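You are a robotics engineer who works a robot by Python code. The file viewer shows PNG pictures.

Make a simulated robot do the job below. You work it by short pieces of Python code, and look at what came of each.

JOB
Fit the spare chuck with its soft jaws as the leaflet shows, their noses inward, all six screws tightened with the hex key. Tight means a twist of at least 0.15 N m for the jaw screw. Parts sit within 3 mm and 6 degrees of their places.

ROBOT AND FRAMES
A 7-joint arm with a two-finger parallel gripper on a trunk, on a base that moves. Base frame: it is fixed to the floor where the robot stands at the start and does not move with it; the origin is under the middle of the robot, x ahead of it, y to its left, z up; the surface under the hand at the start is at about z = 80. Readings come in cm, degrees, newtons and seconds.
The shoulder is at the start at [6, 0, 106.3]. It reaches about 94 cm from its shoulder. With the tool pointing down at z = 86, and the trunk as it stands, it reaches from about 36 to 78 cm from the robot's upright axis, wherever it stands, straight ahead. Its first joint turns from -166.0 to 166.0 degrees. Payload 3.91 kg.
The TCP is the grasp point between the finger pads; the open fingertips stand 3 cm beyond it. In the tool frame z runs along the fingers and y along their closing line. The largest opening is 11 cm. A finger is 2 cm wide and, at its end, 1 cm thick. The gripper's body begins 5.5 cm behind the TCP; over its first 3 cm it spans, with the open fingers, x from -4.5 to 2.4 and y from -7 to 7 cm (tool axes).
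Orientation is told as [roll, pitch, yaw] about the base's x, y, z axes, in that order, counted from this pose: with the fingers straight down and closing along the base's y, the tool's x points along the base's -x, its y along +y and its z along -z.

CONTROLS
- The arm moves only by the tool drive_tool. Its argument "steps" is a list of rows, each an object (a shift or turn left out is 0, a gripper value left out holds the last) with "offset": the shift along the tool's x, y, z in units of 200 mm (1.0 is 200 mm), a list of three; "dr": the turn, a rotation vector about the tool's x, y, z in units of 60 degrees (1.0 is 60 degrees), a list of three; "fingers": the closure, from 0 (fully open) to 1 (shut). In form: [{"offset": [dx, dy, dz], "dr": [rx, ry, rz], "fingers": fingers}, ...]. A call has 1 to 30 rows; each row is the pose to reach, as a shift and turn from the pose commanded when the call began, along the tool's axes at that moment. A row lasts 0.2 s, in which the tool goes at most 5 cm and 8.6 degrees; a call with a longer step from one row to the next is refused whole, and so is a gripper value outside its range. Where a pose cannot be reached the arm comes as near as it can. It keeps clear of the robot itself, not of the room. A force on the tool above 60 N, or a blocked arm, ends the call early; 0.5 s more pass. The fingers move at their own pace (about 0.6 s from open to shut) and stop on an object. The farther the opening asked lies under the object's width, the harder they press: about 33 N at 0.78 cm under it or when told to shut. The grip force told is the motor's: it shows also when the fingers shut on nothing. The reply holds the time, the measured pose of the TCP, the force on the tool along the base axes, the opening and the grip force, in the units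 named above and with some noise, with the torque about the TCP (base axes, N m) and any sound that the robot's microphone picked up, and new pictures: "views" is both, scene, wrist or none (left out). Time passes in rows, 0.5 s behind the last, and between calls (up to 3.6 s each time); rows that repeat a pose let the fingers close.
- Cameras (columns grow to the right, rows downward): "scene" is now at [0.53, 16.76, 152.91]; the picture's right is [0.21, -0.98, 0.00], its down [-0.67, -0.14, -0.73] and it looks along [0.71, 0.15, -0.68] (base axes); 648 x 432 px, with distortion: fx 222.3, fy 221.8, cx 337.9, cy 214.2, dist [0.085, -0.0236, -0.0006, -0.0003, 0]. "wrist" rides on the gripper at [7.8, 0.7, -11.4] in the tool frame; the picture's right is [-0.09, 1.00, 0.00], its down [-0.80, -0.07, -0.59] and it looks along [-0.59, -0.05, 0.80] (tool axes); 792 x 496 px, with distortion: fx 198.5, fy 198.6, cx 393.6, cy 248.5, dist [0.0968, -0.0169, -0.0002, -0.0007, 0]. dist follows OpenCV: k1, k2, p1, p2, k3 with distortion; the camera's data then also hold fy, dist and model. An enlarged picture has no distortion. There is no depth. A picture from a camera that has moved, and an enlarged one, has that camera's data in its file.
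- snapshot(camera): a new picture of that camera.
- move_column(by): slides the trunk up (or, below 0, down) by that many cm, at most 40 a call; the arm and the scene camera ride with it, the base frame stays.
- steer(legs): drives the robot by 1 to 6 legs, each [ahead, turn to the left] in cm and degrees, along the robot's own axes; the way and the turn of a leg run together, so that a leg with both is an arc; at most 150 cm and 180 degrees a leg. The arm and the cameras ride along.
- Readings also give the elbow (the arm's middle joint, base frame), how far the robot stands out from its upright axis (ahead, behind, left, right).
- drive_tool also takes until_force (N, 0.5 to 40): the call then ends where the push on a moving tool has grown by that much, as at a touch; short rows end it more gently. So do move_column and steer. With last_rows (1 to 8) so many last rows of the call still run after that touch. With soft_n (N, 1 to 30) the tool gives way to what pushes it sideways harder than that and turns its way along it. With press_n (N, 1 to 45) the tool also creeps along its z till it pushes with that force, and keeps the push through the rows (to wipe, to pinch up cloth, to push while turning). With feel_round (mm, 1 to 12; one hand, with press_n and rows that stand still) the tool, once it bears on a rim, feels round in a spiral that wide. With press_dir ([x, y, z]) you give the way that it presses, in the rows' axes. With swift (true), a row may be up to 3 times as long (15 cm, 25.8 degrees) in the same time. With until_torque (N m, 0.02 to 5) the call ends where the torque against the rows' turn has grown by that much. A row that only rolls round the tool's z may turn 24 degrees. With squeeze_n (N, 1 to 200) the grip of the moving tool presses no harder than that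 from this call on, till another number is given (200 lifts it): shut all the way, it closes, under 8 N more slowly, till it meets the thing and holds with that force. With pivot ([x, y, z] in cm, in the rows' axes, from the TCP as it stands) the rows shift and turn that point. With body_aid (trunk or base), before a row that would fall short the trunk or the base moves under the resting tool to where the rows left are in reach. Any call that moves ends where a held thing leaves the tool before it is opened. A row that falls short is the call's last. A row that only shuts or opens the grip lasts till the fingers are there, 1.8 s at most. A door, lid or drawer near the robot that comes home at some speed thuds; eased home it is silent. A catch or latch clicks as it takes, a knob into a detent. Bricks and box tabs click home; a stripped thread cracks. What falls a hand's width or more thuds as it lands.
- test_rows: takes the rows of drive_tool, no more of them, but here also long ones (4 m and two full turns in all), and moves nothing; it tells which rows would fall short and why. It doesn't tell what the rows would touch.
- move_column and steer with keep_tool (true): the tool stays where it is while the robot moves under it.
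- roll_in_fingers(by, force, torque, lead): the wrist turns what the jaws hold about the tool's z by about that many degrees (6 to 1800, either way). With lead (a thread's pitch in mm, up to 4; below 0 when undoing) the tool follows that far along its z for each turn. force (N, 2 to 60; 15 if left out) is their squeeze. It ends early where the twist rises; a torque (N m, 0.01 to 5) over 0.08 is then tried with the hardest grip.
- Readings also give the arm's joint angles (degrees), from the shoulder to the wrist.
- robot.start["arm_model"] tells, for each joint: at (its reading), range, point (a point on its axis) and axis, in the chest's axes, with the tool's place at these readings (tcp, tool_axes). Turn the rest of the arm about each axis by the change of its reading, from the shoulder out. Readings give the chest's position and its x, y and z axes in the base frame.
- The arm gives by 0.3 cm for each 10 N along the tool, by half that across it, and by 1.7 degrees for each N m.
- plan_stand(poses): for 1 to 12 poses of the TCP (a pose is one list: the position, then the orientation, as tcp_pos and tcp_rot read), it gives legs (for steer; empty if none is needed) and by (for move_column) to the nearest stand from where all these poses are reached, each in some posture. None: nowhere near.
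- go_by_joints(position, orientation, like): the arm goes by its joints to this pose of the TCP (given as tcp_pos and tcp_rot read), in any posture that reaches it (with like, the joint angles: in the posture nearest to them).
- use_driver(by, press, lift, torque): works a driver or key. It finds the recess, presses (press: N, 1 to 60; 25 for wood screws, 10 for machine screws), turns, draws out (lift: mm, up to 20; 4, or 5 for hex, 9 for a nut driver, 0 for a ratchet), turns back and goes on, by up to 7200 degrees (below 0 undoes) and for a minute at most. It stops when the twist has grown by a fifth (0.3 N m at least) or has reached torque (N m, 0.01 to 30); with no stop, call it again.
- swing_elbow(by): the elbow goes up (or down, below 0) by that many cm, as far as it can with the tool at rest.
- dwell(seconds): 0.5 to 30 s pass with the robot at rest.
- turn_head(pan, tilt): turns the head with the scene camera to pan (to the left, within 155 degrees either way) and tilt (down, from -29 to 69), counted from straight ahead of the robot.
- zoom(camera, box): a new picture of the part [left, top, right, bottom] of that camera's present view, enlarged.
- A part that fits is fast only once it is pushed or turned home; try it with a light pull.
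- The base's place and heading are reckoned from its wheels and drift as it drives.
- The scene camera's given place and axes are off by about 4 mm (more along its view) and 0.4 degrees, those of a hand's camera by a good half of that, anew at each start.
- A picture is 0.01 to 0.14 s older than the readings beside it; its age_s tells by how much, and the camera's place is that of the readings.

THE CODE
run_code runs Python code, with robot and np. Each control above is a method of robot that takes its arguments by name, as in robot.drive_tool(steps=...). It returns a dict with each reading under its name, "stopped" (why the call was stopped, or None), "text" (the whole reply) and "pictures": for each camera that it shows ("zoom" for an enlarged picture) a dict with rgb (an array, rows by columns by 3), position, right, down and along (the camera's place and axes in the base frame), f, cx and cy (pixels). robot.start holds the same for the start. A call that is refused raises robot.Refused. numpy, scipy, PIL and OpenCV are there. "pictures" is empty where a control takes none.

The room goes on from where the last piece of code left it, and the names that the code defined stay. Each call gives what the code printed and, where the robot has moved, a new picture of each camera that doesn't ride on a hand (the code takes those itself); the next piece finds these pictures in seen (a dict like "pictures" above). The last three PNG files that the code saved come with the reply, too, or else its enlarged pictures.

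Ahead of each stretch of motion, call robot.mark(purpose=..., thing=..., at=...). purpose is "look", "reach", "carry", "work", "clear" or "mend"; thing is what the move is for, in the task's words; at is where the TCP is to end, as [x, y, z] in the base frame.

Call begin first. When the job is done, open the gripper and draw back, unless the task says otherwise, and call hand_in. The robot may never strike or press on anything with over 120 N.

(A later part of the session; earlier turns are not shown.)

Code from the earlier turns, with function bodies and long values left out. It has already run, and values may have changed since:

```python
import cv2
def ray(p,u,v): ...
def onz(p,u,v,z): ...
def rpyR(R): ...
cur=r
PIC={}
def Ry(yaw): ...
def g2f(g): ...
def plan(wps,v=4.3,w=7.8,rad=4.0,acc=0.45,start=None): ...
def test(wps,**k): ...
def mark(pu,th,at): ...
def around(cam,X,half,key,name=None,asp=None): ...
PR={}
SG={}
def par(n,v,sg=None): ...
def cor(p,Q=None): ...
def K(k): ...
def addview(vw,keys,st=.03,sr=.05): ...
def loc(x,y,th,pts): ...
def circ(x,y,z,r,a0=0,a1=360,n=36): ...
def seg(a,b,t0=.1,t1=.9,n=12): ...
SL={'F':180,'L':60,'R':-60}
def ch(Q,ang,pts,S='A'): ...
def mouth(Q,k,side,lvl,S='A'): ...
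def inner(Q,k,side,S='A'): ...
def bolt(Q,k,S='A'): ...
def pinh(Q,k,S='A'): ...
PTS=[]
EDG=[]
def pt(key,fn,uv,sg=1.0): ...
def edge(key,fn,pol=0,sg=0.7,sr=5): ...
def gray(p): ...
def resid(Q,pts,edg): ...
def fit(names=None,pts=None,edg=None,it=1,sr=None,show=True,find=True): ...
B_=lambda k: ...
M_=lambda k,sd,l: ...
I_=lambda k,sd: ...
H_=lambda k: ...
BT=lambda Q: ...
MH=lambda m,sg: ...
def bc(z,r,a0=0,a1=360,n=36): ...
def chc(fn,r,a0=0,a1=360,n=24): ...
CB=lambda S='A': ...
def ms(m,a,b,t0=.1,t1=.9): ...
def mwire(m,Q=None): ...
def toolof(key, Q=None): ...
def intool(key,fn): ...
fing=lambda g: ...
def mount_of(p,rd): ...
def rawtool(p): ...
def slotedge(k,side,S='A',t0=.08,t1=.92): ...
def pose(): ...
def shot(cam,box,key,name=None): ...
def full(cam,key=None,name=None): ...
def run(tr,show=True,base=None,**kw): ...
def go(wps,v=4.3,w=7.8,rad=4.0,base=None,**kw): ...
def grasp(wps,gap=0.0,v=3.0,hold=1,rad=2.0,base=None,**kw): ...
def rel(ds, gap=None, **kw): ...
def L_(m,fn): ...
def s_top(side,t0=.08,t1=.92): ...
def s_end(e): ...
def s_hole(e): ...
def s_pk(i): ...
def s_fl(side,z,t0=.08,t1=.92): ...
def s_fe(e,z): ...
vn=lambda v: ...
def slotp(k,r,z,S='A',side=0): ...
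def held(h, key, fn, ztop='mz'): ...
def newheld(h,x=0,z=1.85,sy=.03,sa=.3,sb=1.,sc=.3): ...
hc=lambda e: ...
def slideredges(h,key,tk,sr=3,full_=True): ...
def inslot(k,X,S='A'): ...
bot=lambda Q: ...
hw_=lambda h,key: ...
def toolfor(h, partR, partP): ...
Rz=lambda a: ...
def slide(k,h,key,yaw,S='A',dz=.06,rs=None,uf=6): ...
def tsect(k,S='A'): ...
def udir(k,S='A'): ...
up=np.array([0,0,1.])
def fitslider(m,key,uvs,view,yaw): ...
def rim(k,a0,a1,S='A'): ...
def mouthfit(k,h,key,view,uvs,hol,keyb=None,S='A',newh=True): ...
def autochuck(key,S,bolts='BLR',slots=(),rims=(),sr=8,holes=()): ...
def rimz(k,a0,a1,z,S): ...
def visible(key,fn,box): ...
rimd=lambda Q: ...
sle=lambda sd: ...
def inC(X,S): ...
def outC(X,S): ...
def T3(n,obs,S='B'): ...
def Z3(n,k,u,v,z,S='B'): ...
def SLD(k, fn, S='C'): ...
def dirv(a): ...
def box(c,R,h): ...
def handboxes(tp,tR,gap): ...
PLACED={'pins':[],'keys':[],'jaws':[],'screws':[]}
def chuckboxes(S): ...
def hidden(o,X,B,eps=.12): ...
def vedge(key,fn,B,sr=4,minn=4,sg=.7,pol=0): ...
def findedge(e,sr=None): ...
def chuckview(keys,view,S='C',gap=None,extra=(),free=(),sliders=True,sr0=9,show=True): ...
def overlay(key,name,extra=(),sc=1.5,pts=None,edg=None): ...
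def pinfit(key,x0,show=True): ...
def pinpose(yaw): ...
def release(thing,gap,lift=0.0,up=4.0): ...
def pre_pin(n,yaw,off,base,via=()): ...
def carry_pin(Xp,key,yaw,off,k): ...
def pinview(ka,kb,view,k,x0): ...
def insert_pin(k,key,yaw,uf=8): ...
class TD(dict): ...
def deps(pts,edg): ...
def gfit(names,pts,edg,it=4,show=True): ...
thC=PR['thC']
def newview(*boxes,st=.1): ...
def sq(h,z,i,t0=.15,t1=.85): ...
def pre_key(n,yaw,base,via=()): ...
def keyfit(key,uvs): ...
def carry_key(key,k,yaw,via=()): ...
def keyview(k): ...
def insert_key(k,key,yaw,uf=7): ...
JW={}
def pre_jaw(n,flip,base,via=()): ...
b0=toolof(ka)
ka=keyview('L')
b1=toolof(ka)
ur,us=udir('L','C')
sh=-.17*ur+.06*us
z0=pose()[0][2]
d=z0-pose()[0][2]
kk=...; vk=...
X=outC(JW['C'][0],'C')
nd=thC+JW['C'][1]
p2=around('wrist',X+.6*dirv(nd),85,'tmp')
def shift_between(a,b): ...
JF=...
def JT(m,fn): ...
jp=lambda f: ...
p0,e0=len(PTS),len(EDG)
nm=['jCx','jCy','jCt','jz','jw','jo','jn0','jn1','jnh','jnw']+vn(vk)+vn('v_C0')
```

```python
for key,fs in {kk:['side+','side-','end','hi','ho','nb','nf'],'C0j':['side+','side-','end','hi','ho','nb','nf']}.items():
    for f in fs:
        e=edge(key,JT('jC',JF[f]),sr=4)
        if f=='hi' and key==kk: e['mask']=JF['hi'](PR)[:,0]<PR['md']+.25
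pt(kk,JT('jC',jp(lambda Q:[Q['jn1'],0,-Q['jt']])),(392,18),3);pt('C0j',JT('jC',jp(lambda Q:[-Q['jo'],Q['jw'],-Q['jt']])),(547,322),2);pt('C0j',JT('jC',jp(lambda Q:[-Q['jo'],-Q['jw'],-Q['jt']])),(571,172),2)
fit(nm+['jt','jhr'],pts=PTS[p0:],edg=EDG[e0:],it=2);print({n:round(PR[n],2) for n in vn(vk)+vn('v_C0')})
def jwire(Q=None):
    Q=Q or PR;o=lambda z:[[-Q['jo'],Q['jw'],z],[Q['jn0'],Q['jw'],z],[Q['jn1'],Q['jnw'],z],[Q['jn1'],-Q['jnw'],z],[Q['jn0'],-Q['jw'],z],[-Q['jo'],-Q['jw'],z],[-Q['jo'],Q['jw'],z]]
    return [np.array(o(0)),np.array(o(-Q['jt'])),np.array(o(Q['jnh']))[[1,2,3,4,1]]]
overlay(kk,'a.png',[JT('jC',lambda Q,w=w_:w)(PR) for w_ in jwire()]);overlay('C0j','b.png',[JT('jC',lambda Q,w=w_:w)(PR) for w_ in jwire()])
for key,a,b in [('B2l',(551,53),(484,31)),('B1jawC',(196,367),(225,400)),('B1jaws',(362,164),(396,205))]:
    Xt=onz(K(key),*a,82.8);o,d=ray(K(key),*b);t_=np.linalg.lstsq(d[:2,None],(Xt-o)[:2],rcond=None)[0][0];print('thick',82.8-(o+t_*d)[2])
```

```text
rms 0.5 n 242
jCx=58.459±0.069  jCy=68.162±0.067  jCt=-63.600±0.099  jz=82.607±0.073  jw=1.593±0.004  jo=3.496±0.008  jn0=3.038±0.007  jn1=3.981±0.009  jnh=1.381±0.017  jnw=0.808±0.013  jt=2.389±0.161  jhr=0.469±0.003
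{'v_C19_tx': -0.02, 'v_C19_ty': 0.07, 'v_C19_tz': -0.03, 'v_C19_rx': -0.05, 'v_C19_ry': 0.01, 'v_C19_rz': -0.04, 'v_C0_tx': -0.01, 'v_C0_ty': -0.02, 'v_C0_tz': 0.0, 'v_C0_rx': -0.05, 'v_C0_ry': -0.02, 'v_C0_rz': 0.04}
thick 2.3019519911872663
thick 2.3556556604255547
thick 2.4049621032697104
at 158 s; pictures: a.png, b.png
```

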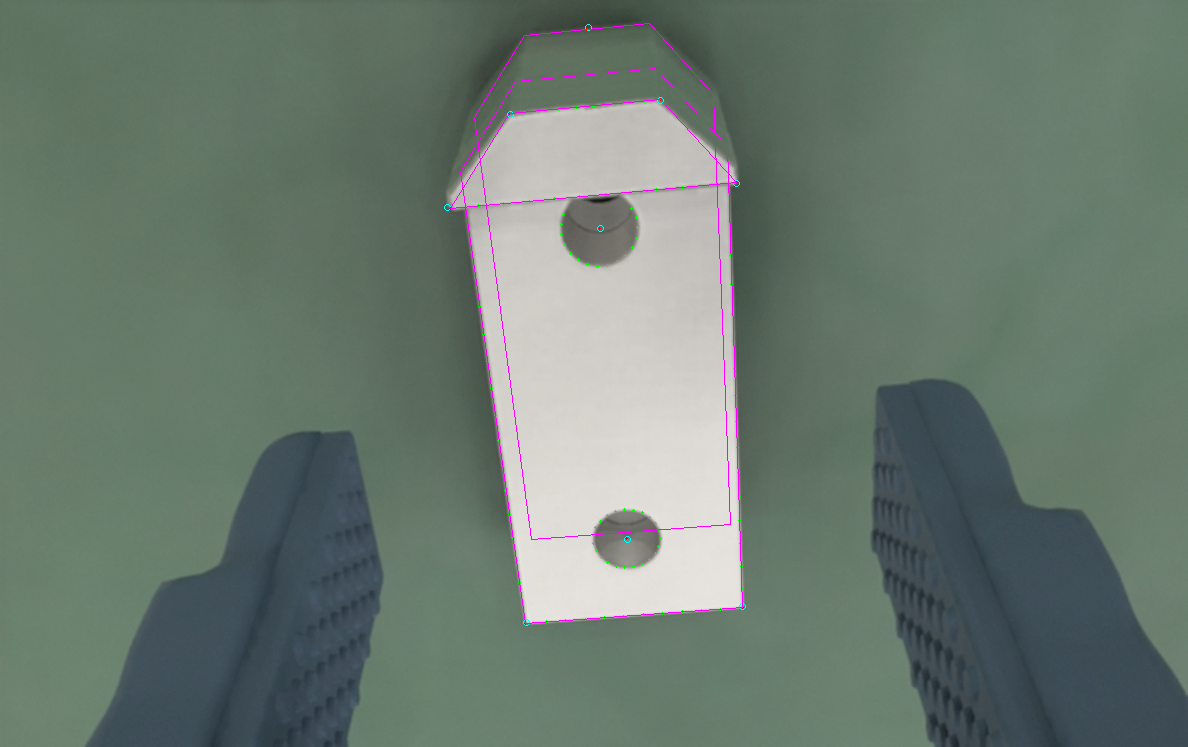

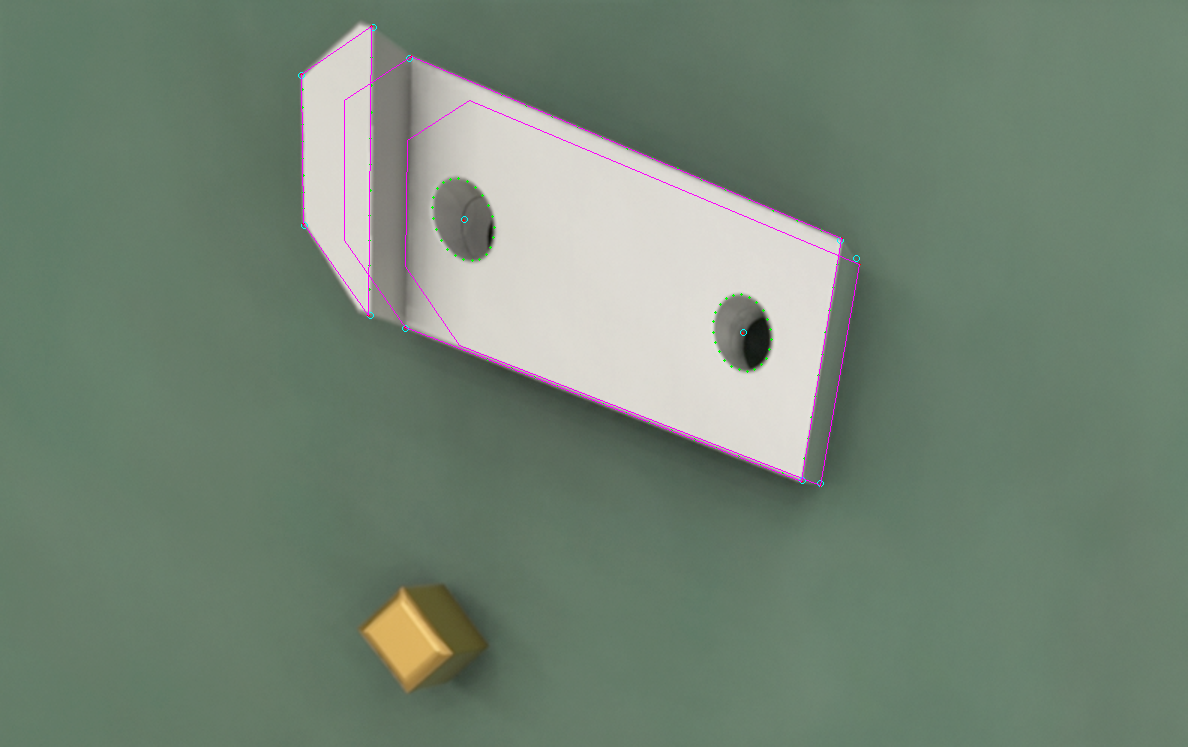

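```python
PR['jt']=2.4
def chuckboxes(S):
    B=[];z0=PR['zf']
    for k in SL:
        R=Rz(PR['th'+S]+SL[k]);B.append(box(slotp(k,PR['sr'+k],PR['sz']-1.8-.03,S),R,[3.6,1.22,1.8]))
        if k in PLACED['pins']: B.append(box(slotp(k,PR['rp'],z0+1.8,S),R,[.7,.7,1.9]))
        if k in PLACED['keys']: B.append(box(slotp(k,PR['sr'+k],PR['sz']+.6,S),R,[.72,.72,.7]))
        if k in PLACED['jaws']:
            B.append(box(slotp(k,PR['sr'+k]-.25,PR['sz']+1.17,S),R,[3.85,1.72,1.2]));B.append(box(slotp(k,PR['sr'+k]-3.5,PR['sz']+3.1,S),R,[.56,1.7,.76]))
        for kk_,e_ in PLACED['screws']:
            if kk_==k: B.append(box(slotp(k,PR['sr'+k]+e_*2.2,PR['sz']+3.3,S),R,[.72,.72,1.05]))
    for a in (0,30,60): B.append(box([PR['cx'+S],PR['cy'+S],z0+1.7],Rz(a),[2.2,2.2,1.75]))
    return B
def carry_jaw(m,key,flip,k,via=None):
    nd=PR[m+'t'];pg=np.array([PR[m+'x'],PR[m+'y'],PR['jz']+1.4])+.3*dirv(nd);y0=nd+(180 if flip else 0);Rg=Ry(y0)
    grasp([(pg+[0,0,2],Rg,4.8),(pg,Rg)],base=toolof(key),v=2.5)
    if not 2.8<cur['finger_gap']<3.4: return
    nd2=thC+SL[k]+180+PR['st'+k];y1=y0+(nd2-nd+180)%360-180
    pe=slotp(k,PR['sr'+k]-.3,PR['sz']+1.2+.9+3.8,'C',PR['ss'+k])
    mark('carry','a soft jaw',pe-[0,0,2.1])
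    via=via(pg,pe,y0,y1) if via else [(np.r_[(pg*.55+pe*.45)[:2],100.5],Ry(y0*.45+y1*.55))]
    go([(pg+[0,0,11],Rg)]+via+[(pe+[0,0,3],Ry(y1)),(pe,Ry(y1))],base=(pg,Rg),rad=4)
def HJ(key,flip,fn):
    s_=-1 if flip else 1
    return held('hj',key,lambda Q:np.atleast_2d(fn(Q))*[s_,s_,1],None)
def jawview(k,flip,first=True):
    ks,v=newview([310,130,490,300],[200,30,600,310]);ka,kb=ks
    tp,tR=toolof(ka);s_=-1 if flip else 1
    ex=[box(tp+tR@[s_*.05,0,2.6],tR,[3.9,1.72,1.3]),box(tp+tR@[-s_*3.2,0,.7],tR,[.62,1.72,.8])]
    chuckview(ks,v,extra=ex)
    hn=['hj_'+a for a in 'xyzabc']
    if first: newheld('hj',s_*.3,1.4,sa=.3,sb=1.,sc=.3);SG['hj_z']=(1.4,.15)
    e0=len(EDG);B=handboxes(tp,tR,cur['finger_gap'])
    for f in ['side+','side-','end','hi','ho','nb','nf']:
        e=vedge(ka,HJ(ka,flip,JF[f]),B,sr=4)
        if e and f=='hi' and flip: e['mask']&=JF['hi'](PR)[:,0]<PR['md']+.1
        if e and f=='nb' and not flip: EDG.pop()
    vedge(ka,HJ(ka,flip,JF['nfb' if flip else 'endb']),B,sr=4,sg=1.2)
    fit(hn,pts=[],edg=EDG[e0:],it=3,sr=9 if first else 4)
    X=inslot(k,HJ(ka,flip,lambda Q:[[0,0,-2.4],[2.2,0,-2.4],[-2.2,0,-2.4]])(PR),'C')
    print('jaw underside (mid, inner, outer)',X.round(2).tolist(),'key at',round(PR['sr'+k],2),round(PR['ss'+k],2),'key top',round(PR['sz']-PR['zf']+1.2,2))
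    overlay(ka,'a.png');overlay(kb,'b.png');return ka
carry_jaw('jC',kk,True,'L')
ka=jawview('L',True)
```

```text
t 159.5 pos [58.59, 67.85, 83.99] rot [0.0, 0.1, 116.5] F [0.5, 0.6, 0.7] T [0.08, 0.0, -0.01] gap 3.19 gf 33.0 q [18.6, 36.0, 0.4, 137.2, -3.3, 6.8, -81.7] chz 110.27 STOP: None
  >> mean force: [-0.16, -0.03, 0.4] | joints allow a turn about the tool's z of: [330.0, -160.0]
t 162.6 pos [72.71, 40.95, 97.29] rot [-0.1, 0.2, 67.3] F [0.4, -0.3, -1.3] T [0.01, -0.01, 0.02] gap 3.19 gf 33.7 q [49.5, 25.3, -15.7, 118.1, 10.5, 37.8, -89.3] chz 110.28 STOP: None
  >> joints allow a turn about the tool's z of: [310.0, -150.0]
rms 0.34 n 276

{'v_C20_tx': -0.061, 'v_C20_ty': -0.025, 'v_C20_tz': 0.056, 'v_C20_rx': 0.042, 'v_C20_ry': 0.122, 'v_C20_rz': -0.034}
rms 0.52 n 68
hj_x=-0.189±0.013  hj_y=0.007±0.006  hj_z=1.379±0.026  hj_a=0.024±0.281  hj_b=-0.009±0.121  hj_c=0.247±0.114
jaw underside (mid, inner, outer) [[6.18, -0.01, 5.71], [3.98, -0.0, 5.72], [8.38, -0.03, 5.71]] key at 6.31 0.01 key top 4.78
at 163 s; pictures: scene, a.png, b.png
```

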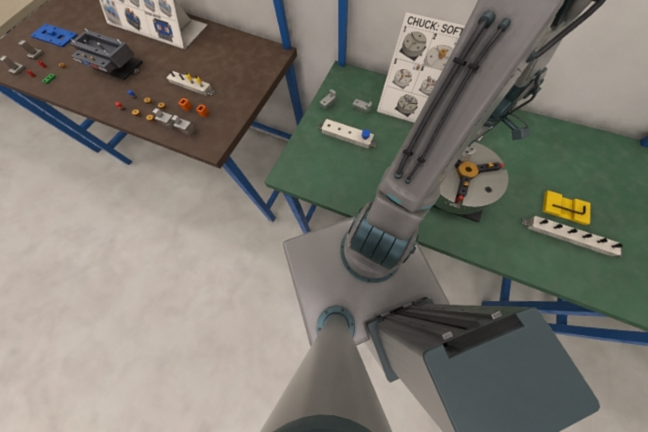

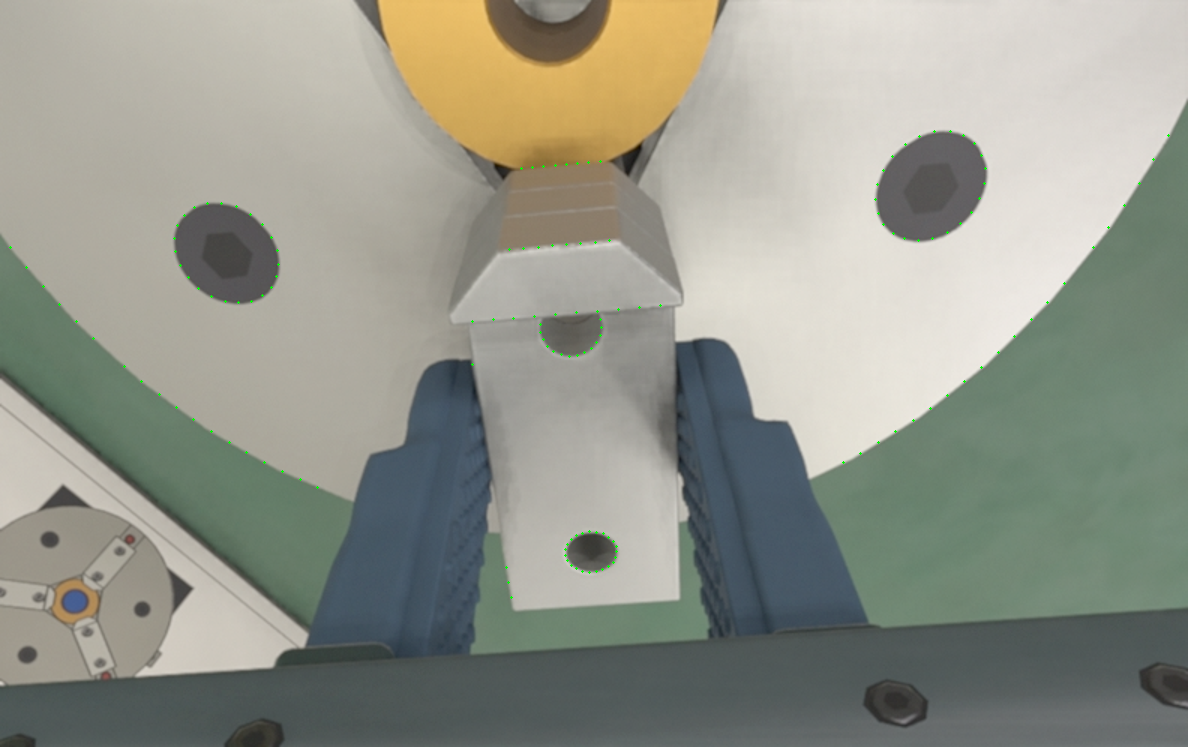

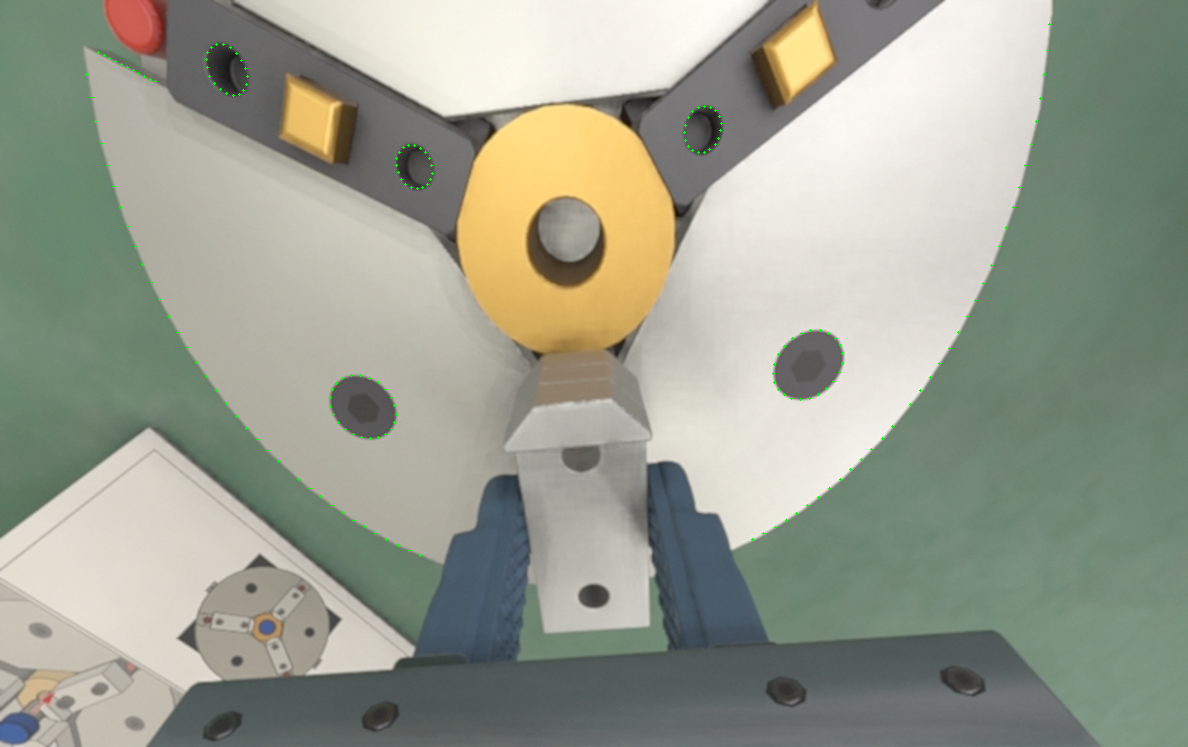

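```python
def jawtarget(k,flip,h):
    nd=thC+SL[k]+180+PR['st'+k];return toolfor('hj',Rz(nd+(180 if flip else 0)),slotp(k,PR['sr'+k],PR['sz']+2.4+h,'C',PR['ss'+k]))
def place_jaw(k,flip,ka):
    run([jawtarget(k,flip,h)+(None,) for h in (1.9,1.65,1.45)],base=toolof(ka))
    ka=jawview(k,flip,first=False);b=toolof(ka);t=jawtarget(k,flip,1.45);err=t[0]-b[0];print('err',err)
    # keep the orientation; only shift
    foot=HJ(ka,flip,lambda Q:[[0,0,-2.4]])(PR)[0];d=slotp(k,PR['sr'+k],PR['sz'],'C',PR['ss'+k])-foot
    rel([np.r_[d[:2],d[2]+h] for h in (1.35,1.2,1.0,.75,.5,.3,.15,0,-.1,-.2,-.3)],until_force=8)
    ka=jawview(k,flip,first=False);h=HJ(ka,flip,lambda Q:[[0,0,-2.4]])(PR)[0][2]-PR['sz'];print('gap under jaw',h);return ka,h
ka,h=place_jaw('L',True,ka)
```

```text
t 163.7 pos [72.7, 40.92, 96.56] rot [0.0, -0.5, 67.6] F [0.5, -0.2, -2.0] T [0.03, 0.0, 0.02] gap 3.19 gf 33.5 q [50.5, 26.0, -14.7, 118.3, 11.5, 36.9, -90.8] chz 110.28 STOP: None
  >> joints allow a turn about the tool's z of: [310.0, -150.0]
rms 0.37 n 272

{'v_C21_tx': 0.101, 'v_C21_ty': 0.082, 'v_C21_tz': 0.023, 'v_C21_rx': -0.08, 'v_C21_ry': 0.11, 'v_C21_rz': -0.023}
rms 0.72 n 70
hj_x=-0.192±0.013  hj_y=0.009±0.005  hj_z=1.386±0.026  hj_a=0.005±0.281  hj_b=-0.014±0.120  hj_c=0.189±0.118
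jaw underside (mid, inner, outer) [[6.31, -0.02, 5.09], [4.11, -0.02, 5.07], [8.51, -0.01, 5.11]] key at 6.31 0.01 key top 4.78
err [-0.02  0.04 -0.06]
t 166.6 pos [72.52, 41.0, 95.08] rot [0.0, -0.2, 67.7] F [-0.5, 0.3, 0.2] T [0.0, 0.04, -0.01] gap 3.19 gf 33.1 q [50.7, 27.7, -14.3, 118.8, 11.9, 34.8, -91.0] chz 110.27 STOP: stopped in row 11: the force on the tool changed by as much as was asked; the commanded pose now lies on the row's line, as far along as the tool got
  >> joints allow a turn about the tool's z of: [310.0, -150.0] | stopped in row 11: the force on the tool changed by as much as was asked; the commanded pose now lies on the row's line, as far along as the tool got
rms 0.43 n 263

{'v_C22_tx': 0.022, 'v_C22_ty': -0.018, 'v_C22_tz': 0.067, 'v_C22_rx': -0.008, 'v_C22_ry': 0.058, 'v_C22_rz': -0.079}
rms 0.71 n 70
hj_x=-0.162±0.015  hj_y=0.013±0.005  hj_z=1.328±0.028  hj_a=0.021±0.279  hj_b=0.592±0.132  hj_c=0.091±0.114
jaw underside (mid, inner, outer) [[6.28, 0.03, 3.63], [4.08, 0.02, 3.65], [8.48, 0.04, 3.61]] key at 6.31 0.01 key top 4.78
gap under jaw 0.053099626405241906
at 167 s; pictures: scene, a.png, b.png
```

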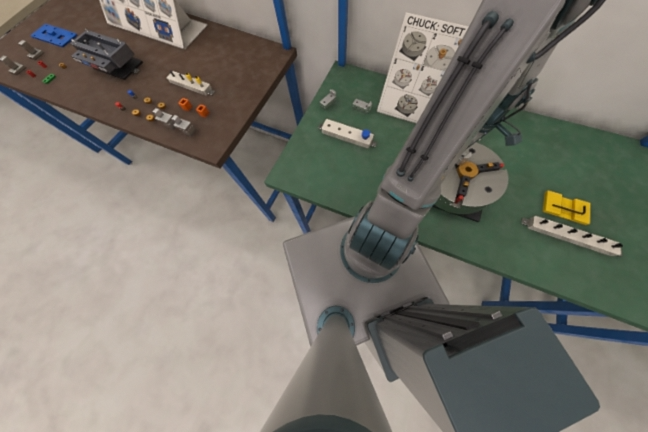

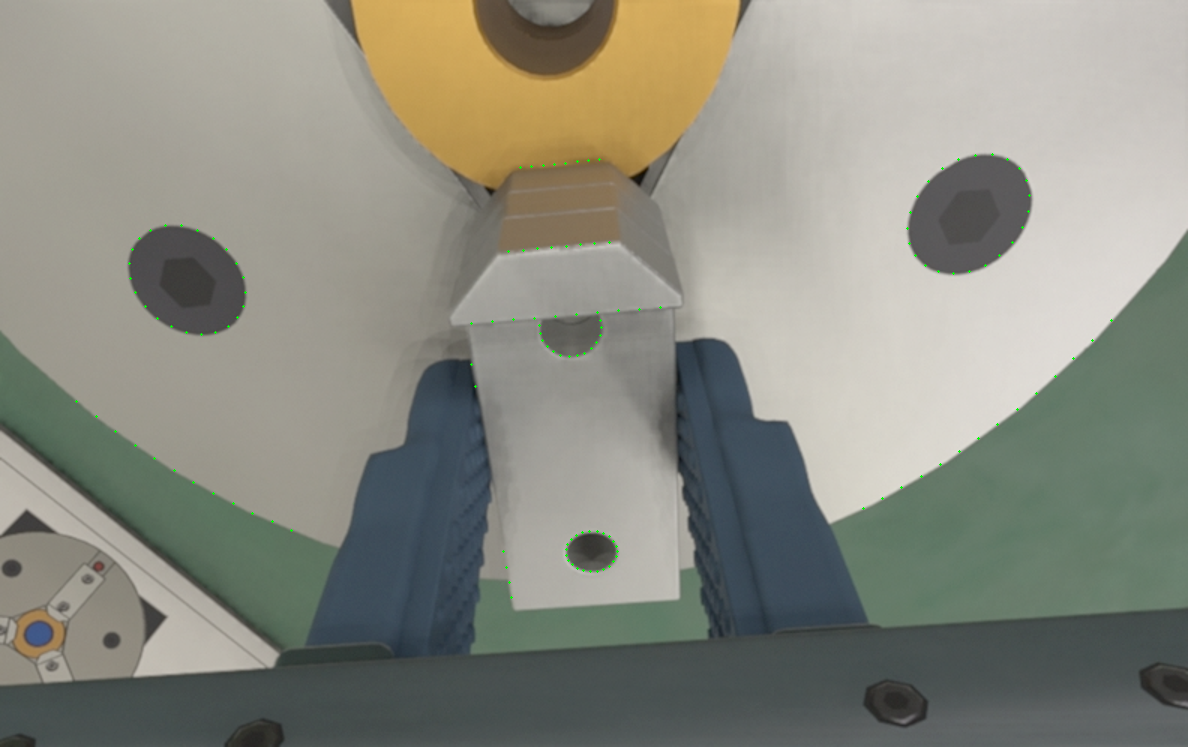

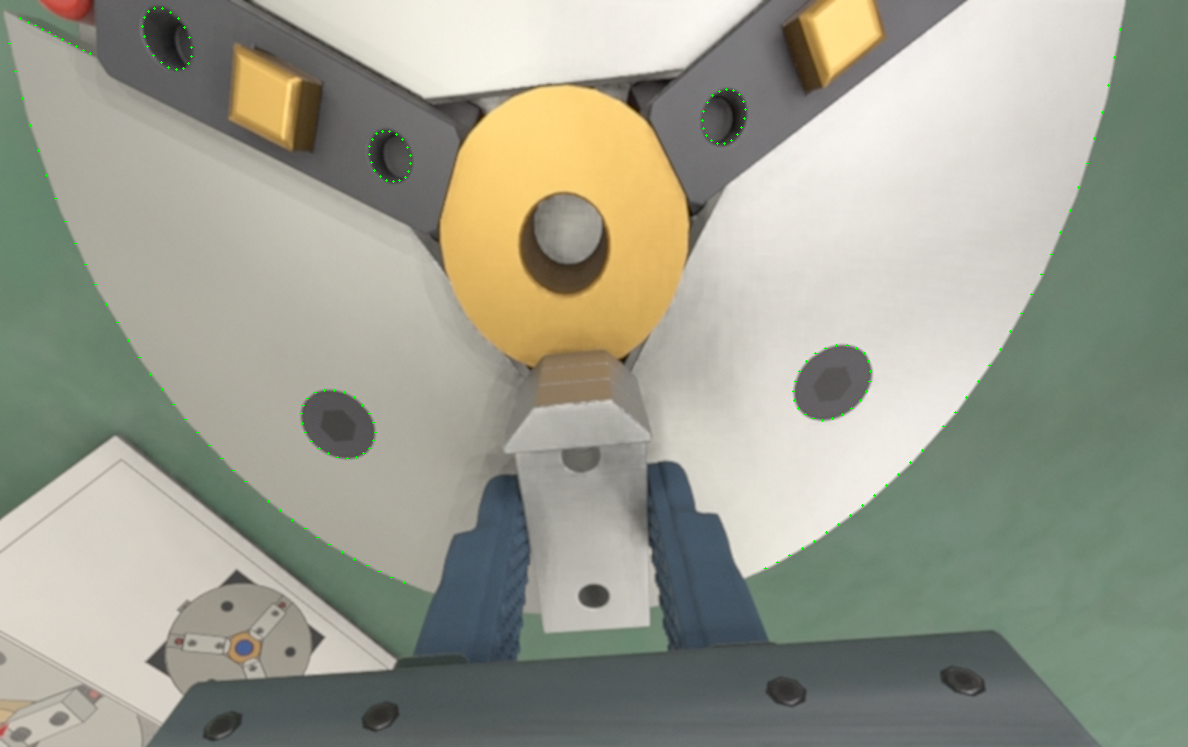

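```python
PLACED['jaws'].append('L')
p,R=release('a soft jaw',4.8,0)
kk,vk=pre_jaw('B',True,(p,R),[(p+[0,0,5],R,4.8),(outC([13,36,99],'C'),Ry(thC+82))])
```

```text
t 170.6 pos [86.62, 81.29, 88.68] rot [0.1, 0.3, 91.7] F [-0.1, -0.1, 0.4] T [-0.01, 0.01, 0.01] gap 5.57 gf 0.2 q [18.7, 58.3, -4.5, 69.0, 4.6, 53.0, -65.6] chz 110.51 STOP: None
  >> joints allow a turn about the tool's z of: [270.0, -130.0]
at 171 s; pictures: scene, a.png
```

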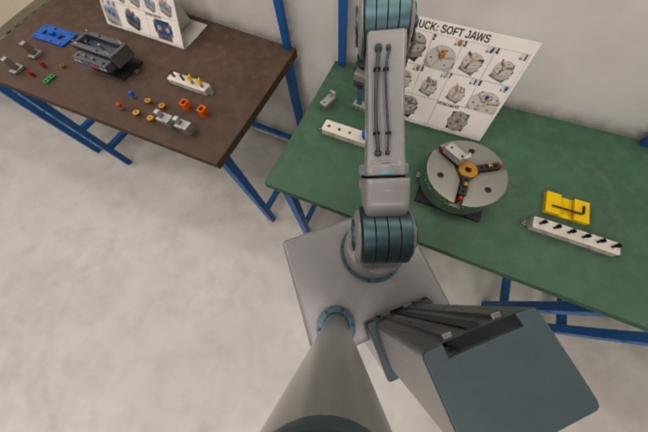

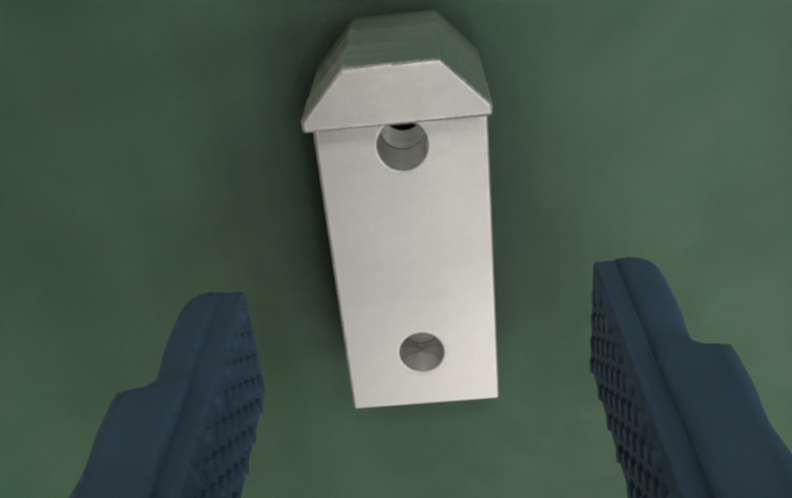

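```python
shot('scene',[415,135,520,212],'Cs2','c.png')
def jawfit(m,key,view,uvi,uvo,flip):
    X=[onz(K(key),*uv,PR['jz']) for uv in (uvo,uvi)];c=(X[0]+X[1])/2
    par(m+'x',c[0],1);par(m+'y',c[1],1);par(m+'t',np.degrees(np.arctan2(*(X[1]-X[0])[1::-1])),3);e0=len(EDG)
    for f in ['side+','side-','end','hi','ho','nf']+(['nb'] if flip else []):
        e=edge(key,JT(m,JF[f]),sr=4)
        if f=='hi' and flip: e['mask']=JF['hi'](PR)[:,0]<PR['md']+.25
    fit([m+'x',m+'y',m+'t']+vn(view),pts=[],edg=EDG[e0:],it=2,sr=7)
def carry_jaw(m,key,flip,k,via):
    nd=PR[m+'t'];pg=np.array([PR[m+'x'],PR[m+'y'],PR['jz']+1.4])+.3*dirv(nd);y0=nd+(180 if flip else 0);Rg=Ry(y0)
    grasp([(pg+[0,0,2],Rg,4.8),(pg,Rg)],base=toolof(key),v=2.5)
    if not 2.8<cur['finger_gap']<3.4: return
    y1=thC+SL[k]+180+PR['st'+k]+(180 if flip else 0)
    pe=slotp(k,PR['sr'+k]-.3,PR['sz']+1.2+.9+3.8,'C',PR['ss'+k])
    mark('carry','a soft jaw',pe-[0,0,2.1])
    go([(pg+[0,0,10],Rg)]+via+[(pe+[0,0,4.8],Ry(y1)),(pe,Ry(y1))],base=(pg,Rg),rad=3.5)
jawfit('jB',kk,vk,(402.5,145),(422,351.5),True)
carry_jaw('jB',kk,True,'R',[(outC([13,31,101],'C'),Ry(thC+50)),(outC([6,11,102.5],'C'),Ry(thC-15))])
ka=jawview('R',True)
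```

```text
rms 0.61 n 96
jBx=86.664±0.107  jBy=81.362±0.102  jBt=-88.565±0.148
t 172.6 pos [86.77, 80.95, 83.94] rot [-0.1, -0.4, 91.6] F [0.1, -0.4, 0.1] T [0.01, 0.0, 0.02] gap 3.14 gf 32.2 q [19.6, 62.6, -3.7, 68.7, 4.8, 48.5, -66.2] chz 110.49 STOP: None
  >> mean force: [-0.15, 0.23, 0.09] | joints allow a turn about the tool's z of: [270.0, -130.0]
t 177.8 pos [74.25, 30.5, 97.0] rot [0.5, 0.0, -52.0] F [-0.5, -0.7, -1.6] T [-0.01, 0.0, 0.0] gap 3.14 gf 33.1 q [43.6, 36.6, -40.4, 108.5, 32.6, 46.7, 0.4] chz 110.32 STOP: None
  >> joints allow a turn about the tool's z of: [200.0, -250.0]
rms 0.35 n 251

{'v_C24_tx': -0.028, 'v_C24_ty': 0.051, 'v_C24_tz': -0.005, 'v_C24_rx': -0.121, 'v_C24_ry': -0.072, 'v_C24_rz': -0.175}
rms 0.52 n 64
hj_x=-0.333±0.014  hj_y=-0.012±0.006  hj_z=1.307±0.027  hj_a=-0.010±0.282  hj_b=0.617±0.119  hj_c=0.025±0.139
jaw underside (mid, inner, outer) [[6.63, 0.25, 5.5], [4.43, 0.23, 5.52], [8.83, 0.27, 5.48]] key at 6.32 0.06 key top 4.78
at 178 s; pictures: scene, c.png, a.png, b.png
```

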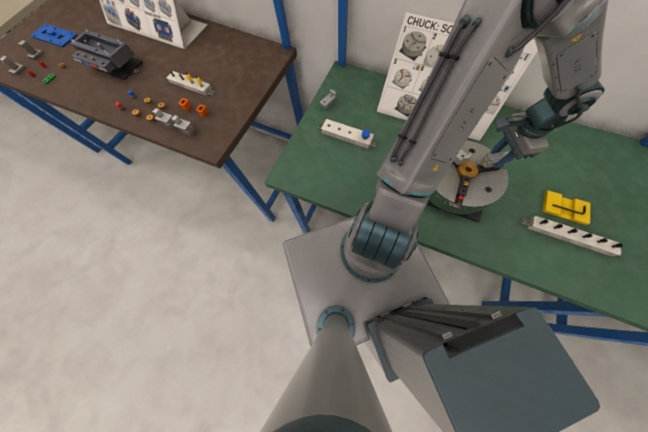

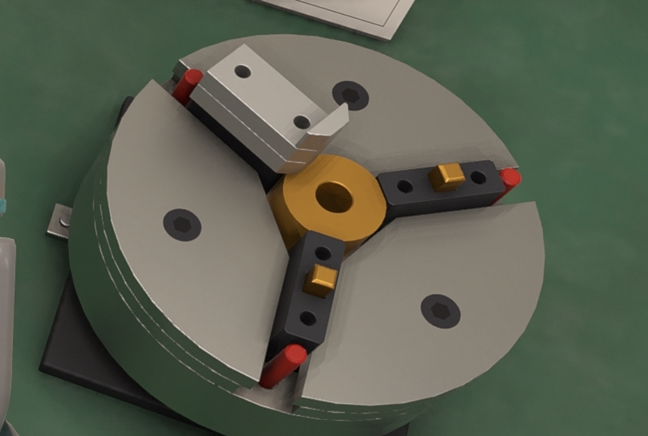

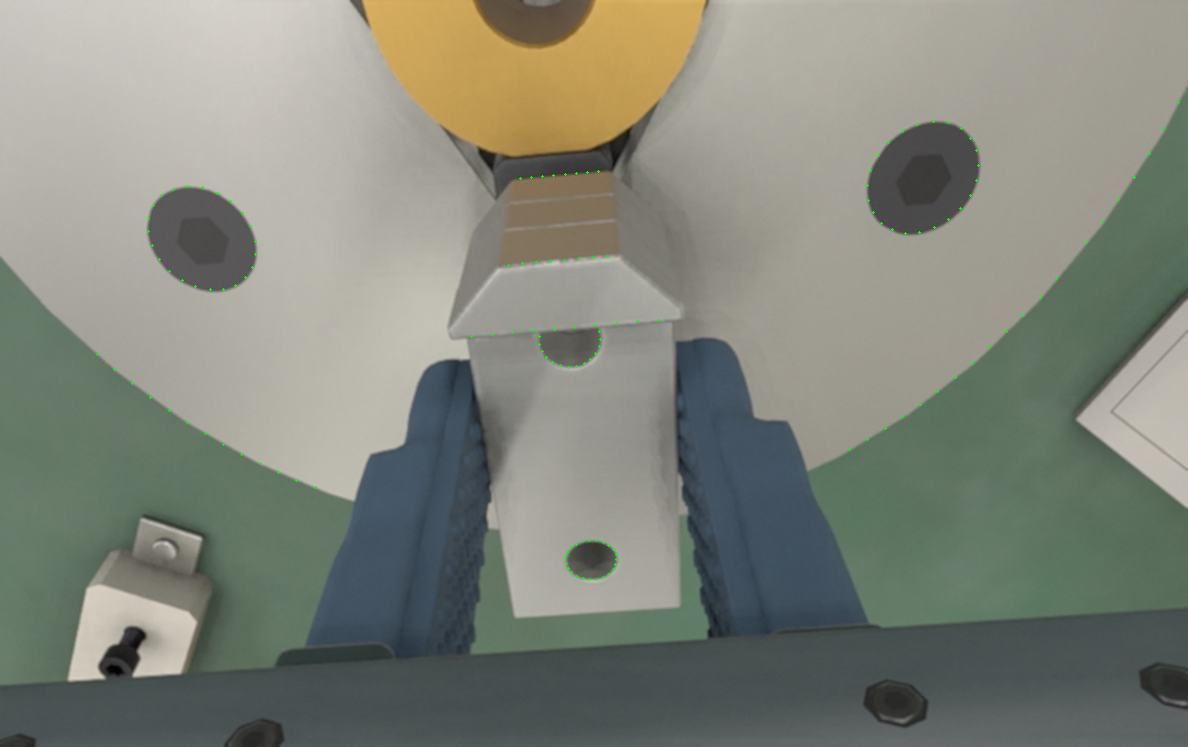

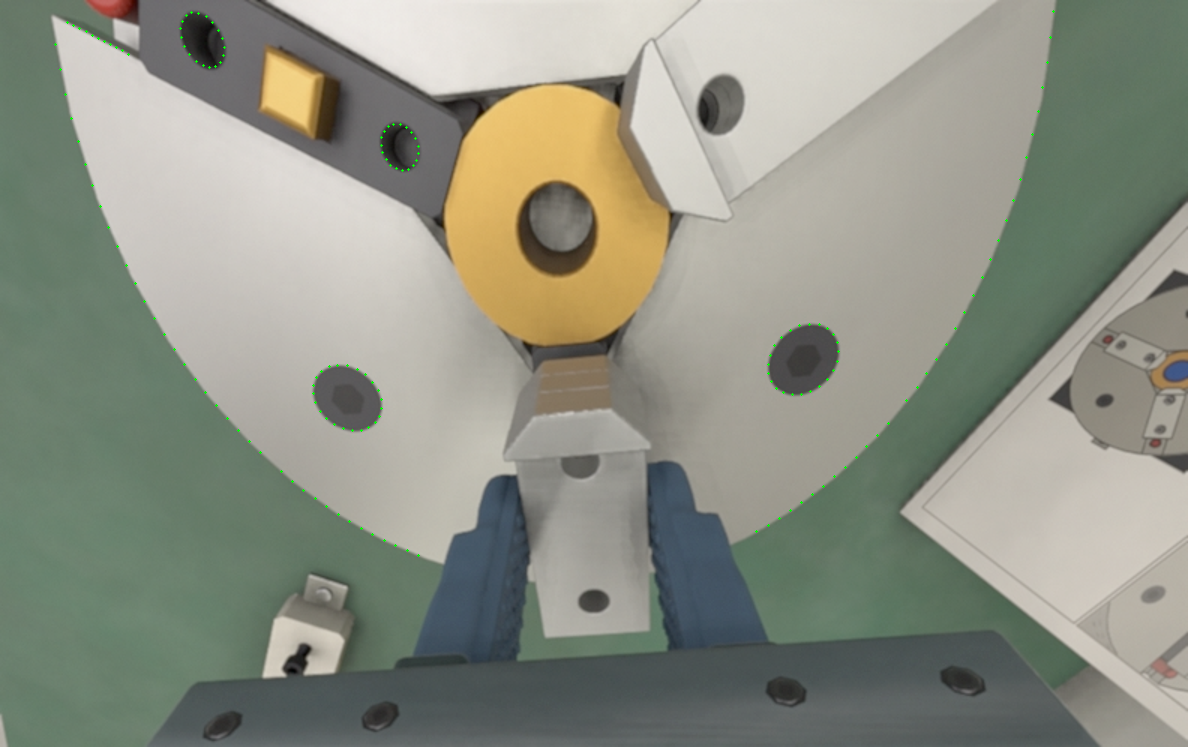

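```python
def place_jaw(k,flip,ka):
    h0=HJ(ka,flip,lambda Q:[[0,0,-2.4]])(PR)[0][2]-PR['sz']
    run([jawtarget(k,flip,h)+(None,) for h in np.linspace(h0,1.5,4)[1:]],base=toolof(ka))
    ka=jawview(k,flip,first=False)
    foot=HJ(ka,flip,lambda Q:[[0,0,-2.4]])(PR)[0];d=slotp(k,PR['sr'+k],PR['sz'],'C',PR['ss'+k])-foot;print('err',d)
    rel([np.r_[d[:2],d[2]+h] for h in (1.38,1.2,1.0,.75,.5,.3,.15,0,-.1,-.2,-.3)],until_force=8)
    ka=jawview(k,flip,first=False);h=HJ(ka,flip,lambda Q:[[0,0,-2.4]])(PR)[0][2]-PR['sz'];print('gap under jaw',h);return ka,h
ka,h=place_jaw('R',True,ka)
```

```text
t 178.9 pos [73.85, 30.69, 96.41] rot [-0.1, -0.4, -52.5] F [0.5, -0.4, -1.3] T [-0.03, -0.02, 0.01] gap 3.14 gf 32.6 q [43.0, 36.7, -40.6, 109.6, 32.6, 45.5, 0.9] chz 110.32 STOP: None
  >> joints allow a turn about the tool's z of: [200.0, -250.0]
rms 0.35 n 253

{'v_C25_tx': -0.055, 'v_C25_ty': -0.086, 'v_C25_tz': 0.043, 'v_C25_rx': -0.143, 'v_C25_ry': -0.077, 'v_C25_rz': -0.148}
rms 0.53 n 68
hj_x=-0.335±0.014  hj_y=-0.009±0.005  hj_z=1.309±0.027  hj_a=-0.014±0.280  hj_b=0.577±0.120  hj_c=0.011±0.114
jaw underside (mid, inner, outer) [[6.3, 0.01, 5.04], [4.1, 0.0, 5.04], [8.5, 0.01, 5.04]] key at 6.32 0.06 key top 4.78
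err [ 0.05  0.02 -1.46]
t 181.2 pos [74.0, 30.76, 95.02] rot [-0.1, -0.4, -52.5] F [0.4, -0.1, 5.5] T [0.13, 0.04, 0.02] gap 3.14 gf 32.6 q [43.9, 38.2, -39.3, 109.7, 33.9, 43.9, 0.1] chz 110.33 STOP: None
  >> joints allow a turn about the tool's z of: [200.0, -250.0]
rms 0.38 n 242

{'v_C26_tx': 0.088, 'v_C26_ty': -0.048, 'v_C26_tz': 0.046, 'v_C26_rx': -0.186, 'v_C26_ry': -0.012, 'v_C26_rz': -0.074}
rms 0.7 n 69
hj_x=-0.330±0.014  hj_y=-0.003±0.006  hj_z=1.307±0.027  hj_a=-0.085±0.279  hj_b=0.662±0.122  hj_c=-0.099±0.120
jaw underside (mid, inner, outer) [[6.32, 0.12, 3.57], [4.12, 0.11, 3.58], [8.52, 0.13, 3.57]] key at 6.32 0.06 key top 4.78
gap under jaw -0.0023541518462053546
at 181 s; pictures: scene, a.png, b.png
```

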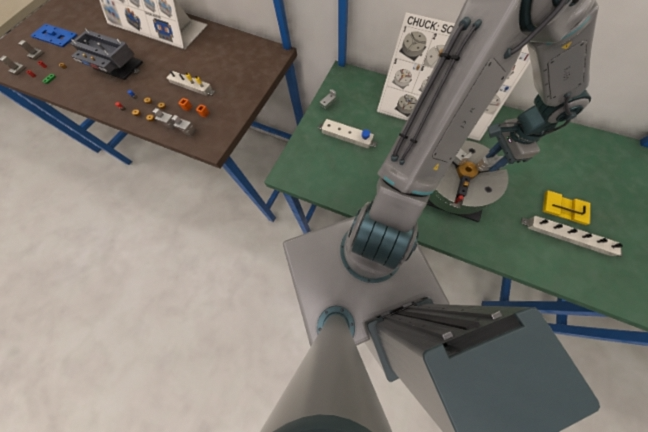

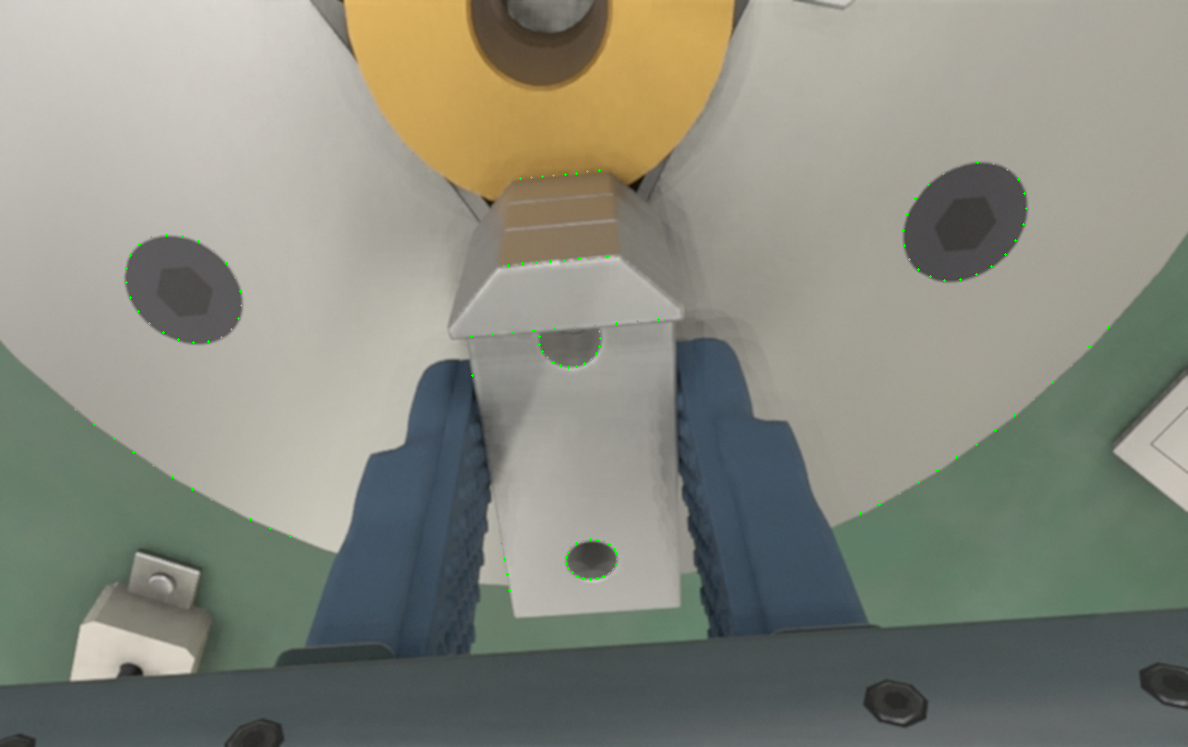

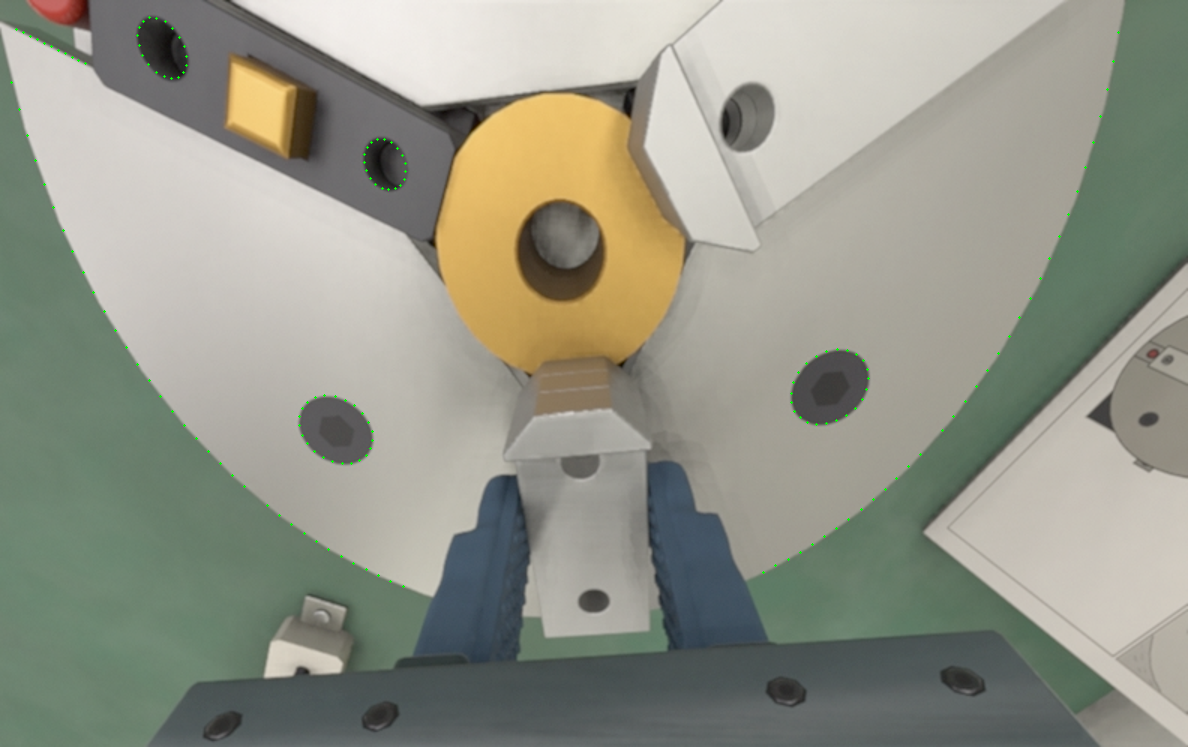

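```python
PLACED['jaws'].append('R')
p,R=release('a soft jaw',4.8,0.25)
kk,vk=pre_jaw('A',False,(p,R),[(p+[0,0,6.5],R,4.8),(outC([12,40,100],'C'),Ry(thC-25))])
shot('scene',[415,135,520,212],'Cs3','c.png')
```

```text
t 186.4 pos [82.73, 95.34, 88.35] rot [0.0, 0.0, -10.8] F [-0.8, 0.6, -0.1] T [0.0, 0.0, 0.01] gap 5.56 gf 0.0 q [-0.4, 68.5, -24.2, 51.3, 25.0, 64.3, 40.4] chz 110.31 STOP: None
  >> joints allow a turn about the tool's z of: [140.0, -240.0]
at 186 s; pictures: scene, a.png, c.png
```

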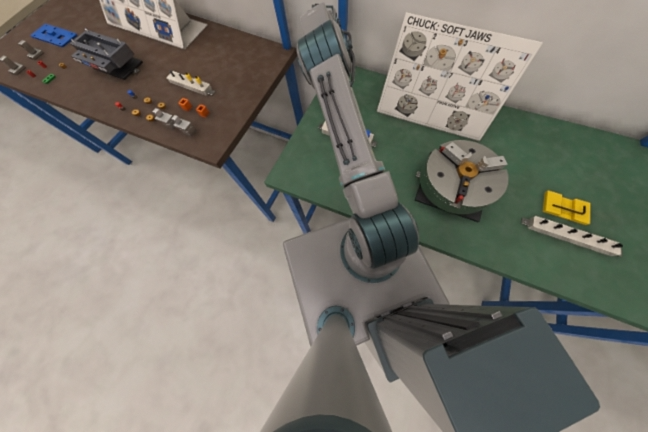

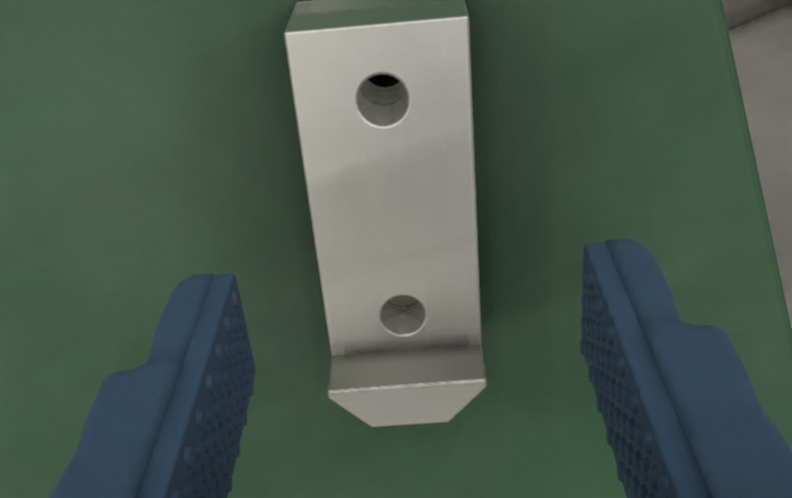

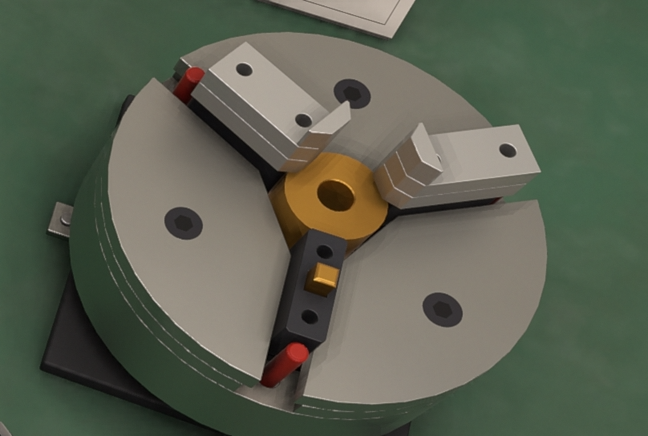

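```python
jawfit('jA',kk,vk,(403,315),(382.5,99),False)
carry_jaw('jA',kk,False,'F',[(outC([4,32,101.5],'C'),Ry(thC-8))])
ka=jawview('F',False)
```

```text
rms 0.54 n 94
jAx=82.134±0.104  jAy=95.131±0.107  jAt=-11.266±0.148
t 188.0 pos [82.34, 95.15, 84.07] rot [0.1, -0.2, -11.3] F [-0.9, 0.5, 0.6] T [-0.04, 0.03, -0.01] gap 3.15 gf 33.1 q [-0.3, 71.6, -23.3, 52.3, 25.6, 60.0, 40.4] chz 110.32 STOP: None
  >> mean force: [-0.07, 0.42, 0.18] | joints allow a turn about the tool's z of: [140.0, -240.0]
t 192.4 pos [64.04, 34.63, 97.29] rot [0.0, -0.3, 7.2] F [-0.8, 0.6, -1.5] T [-0.02, 0.04, -0.03] gap 3.18 gf 33.2 q [43.5, 21.8, -36.2, 129.5, 23.1, 34.7, -54.1] chz 110.33 STOP: None
  >> joints allow a turn about the tool's z of: [270.0, -200.0]
rms 0.31 n 307

{'v_C28_tx': 0.038, 'v_C28_ty': -0.083, 'v_C28_tz': 0.038, 'v_C28_rx': -0.126, 'v_C28_ry': -0.049, 'v_C28_rz': -0.142}
rms 0.67 n 82
hj_x=0.206±0.010  hj_y=-0.001±0.005  hj_z=1.598±0.024  hj_a=-0.020±0.289  hj_b=-0.114±0.201  hj_c=-0.089±0.121
jaw underside (mid, inner, outer) [[6.37, -0.01, 5.45], [4.17, -0.01, 5.47], [8.57, -0.02, 5.44]] key at 6.3 0.03 key top 4.78
at 192 s; pictures: scene, a.png, b.png
```

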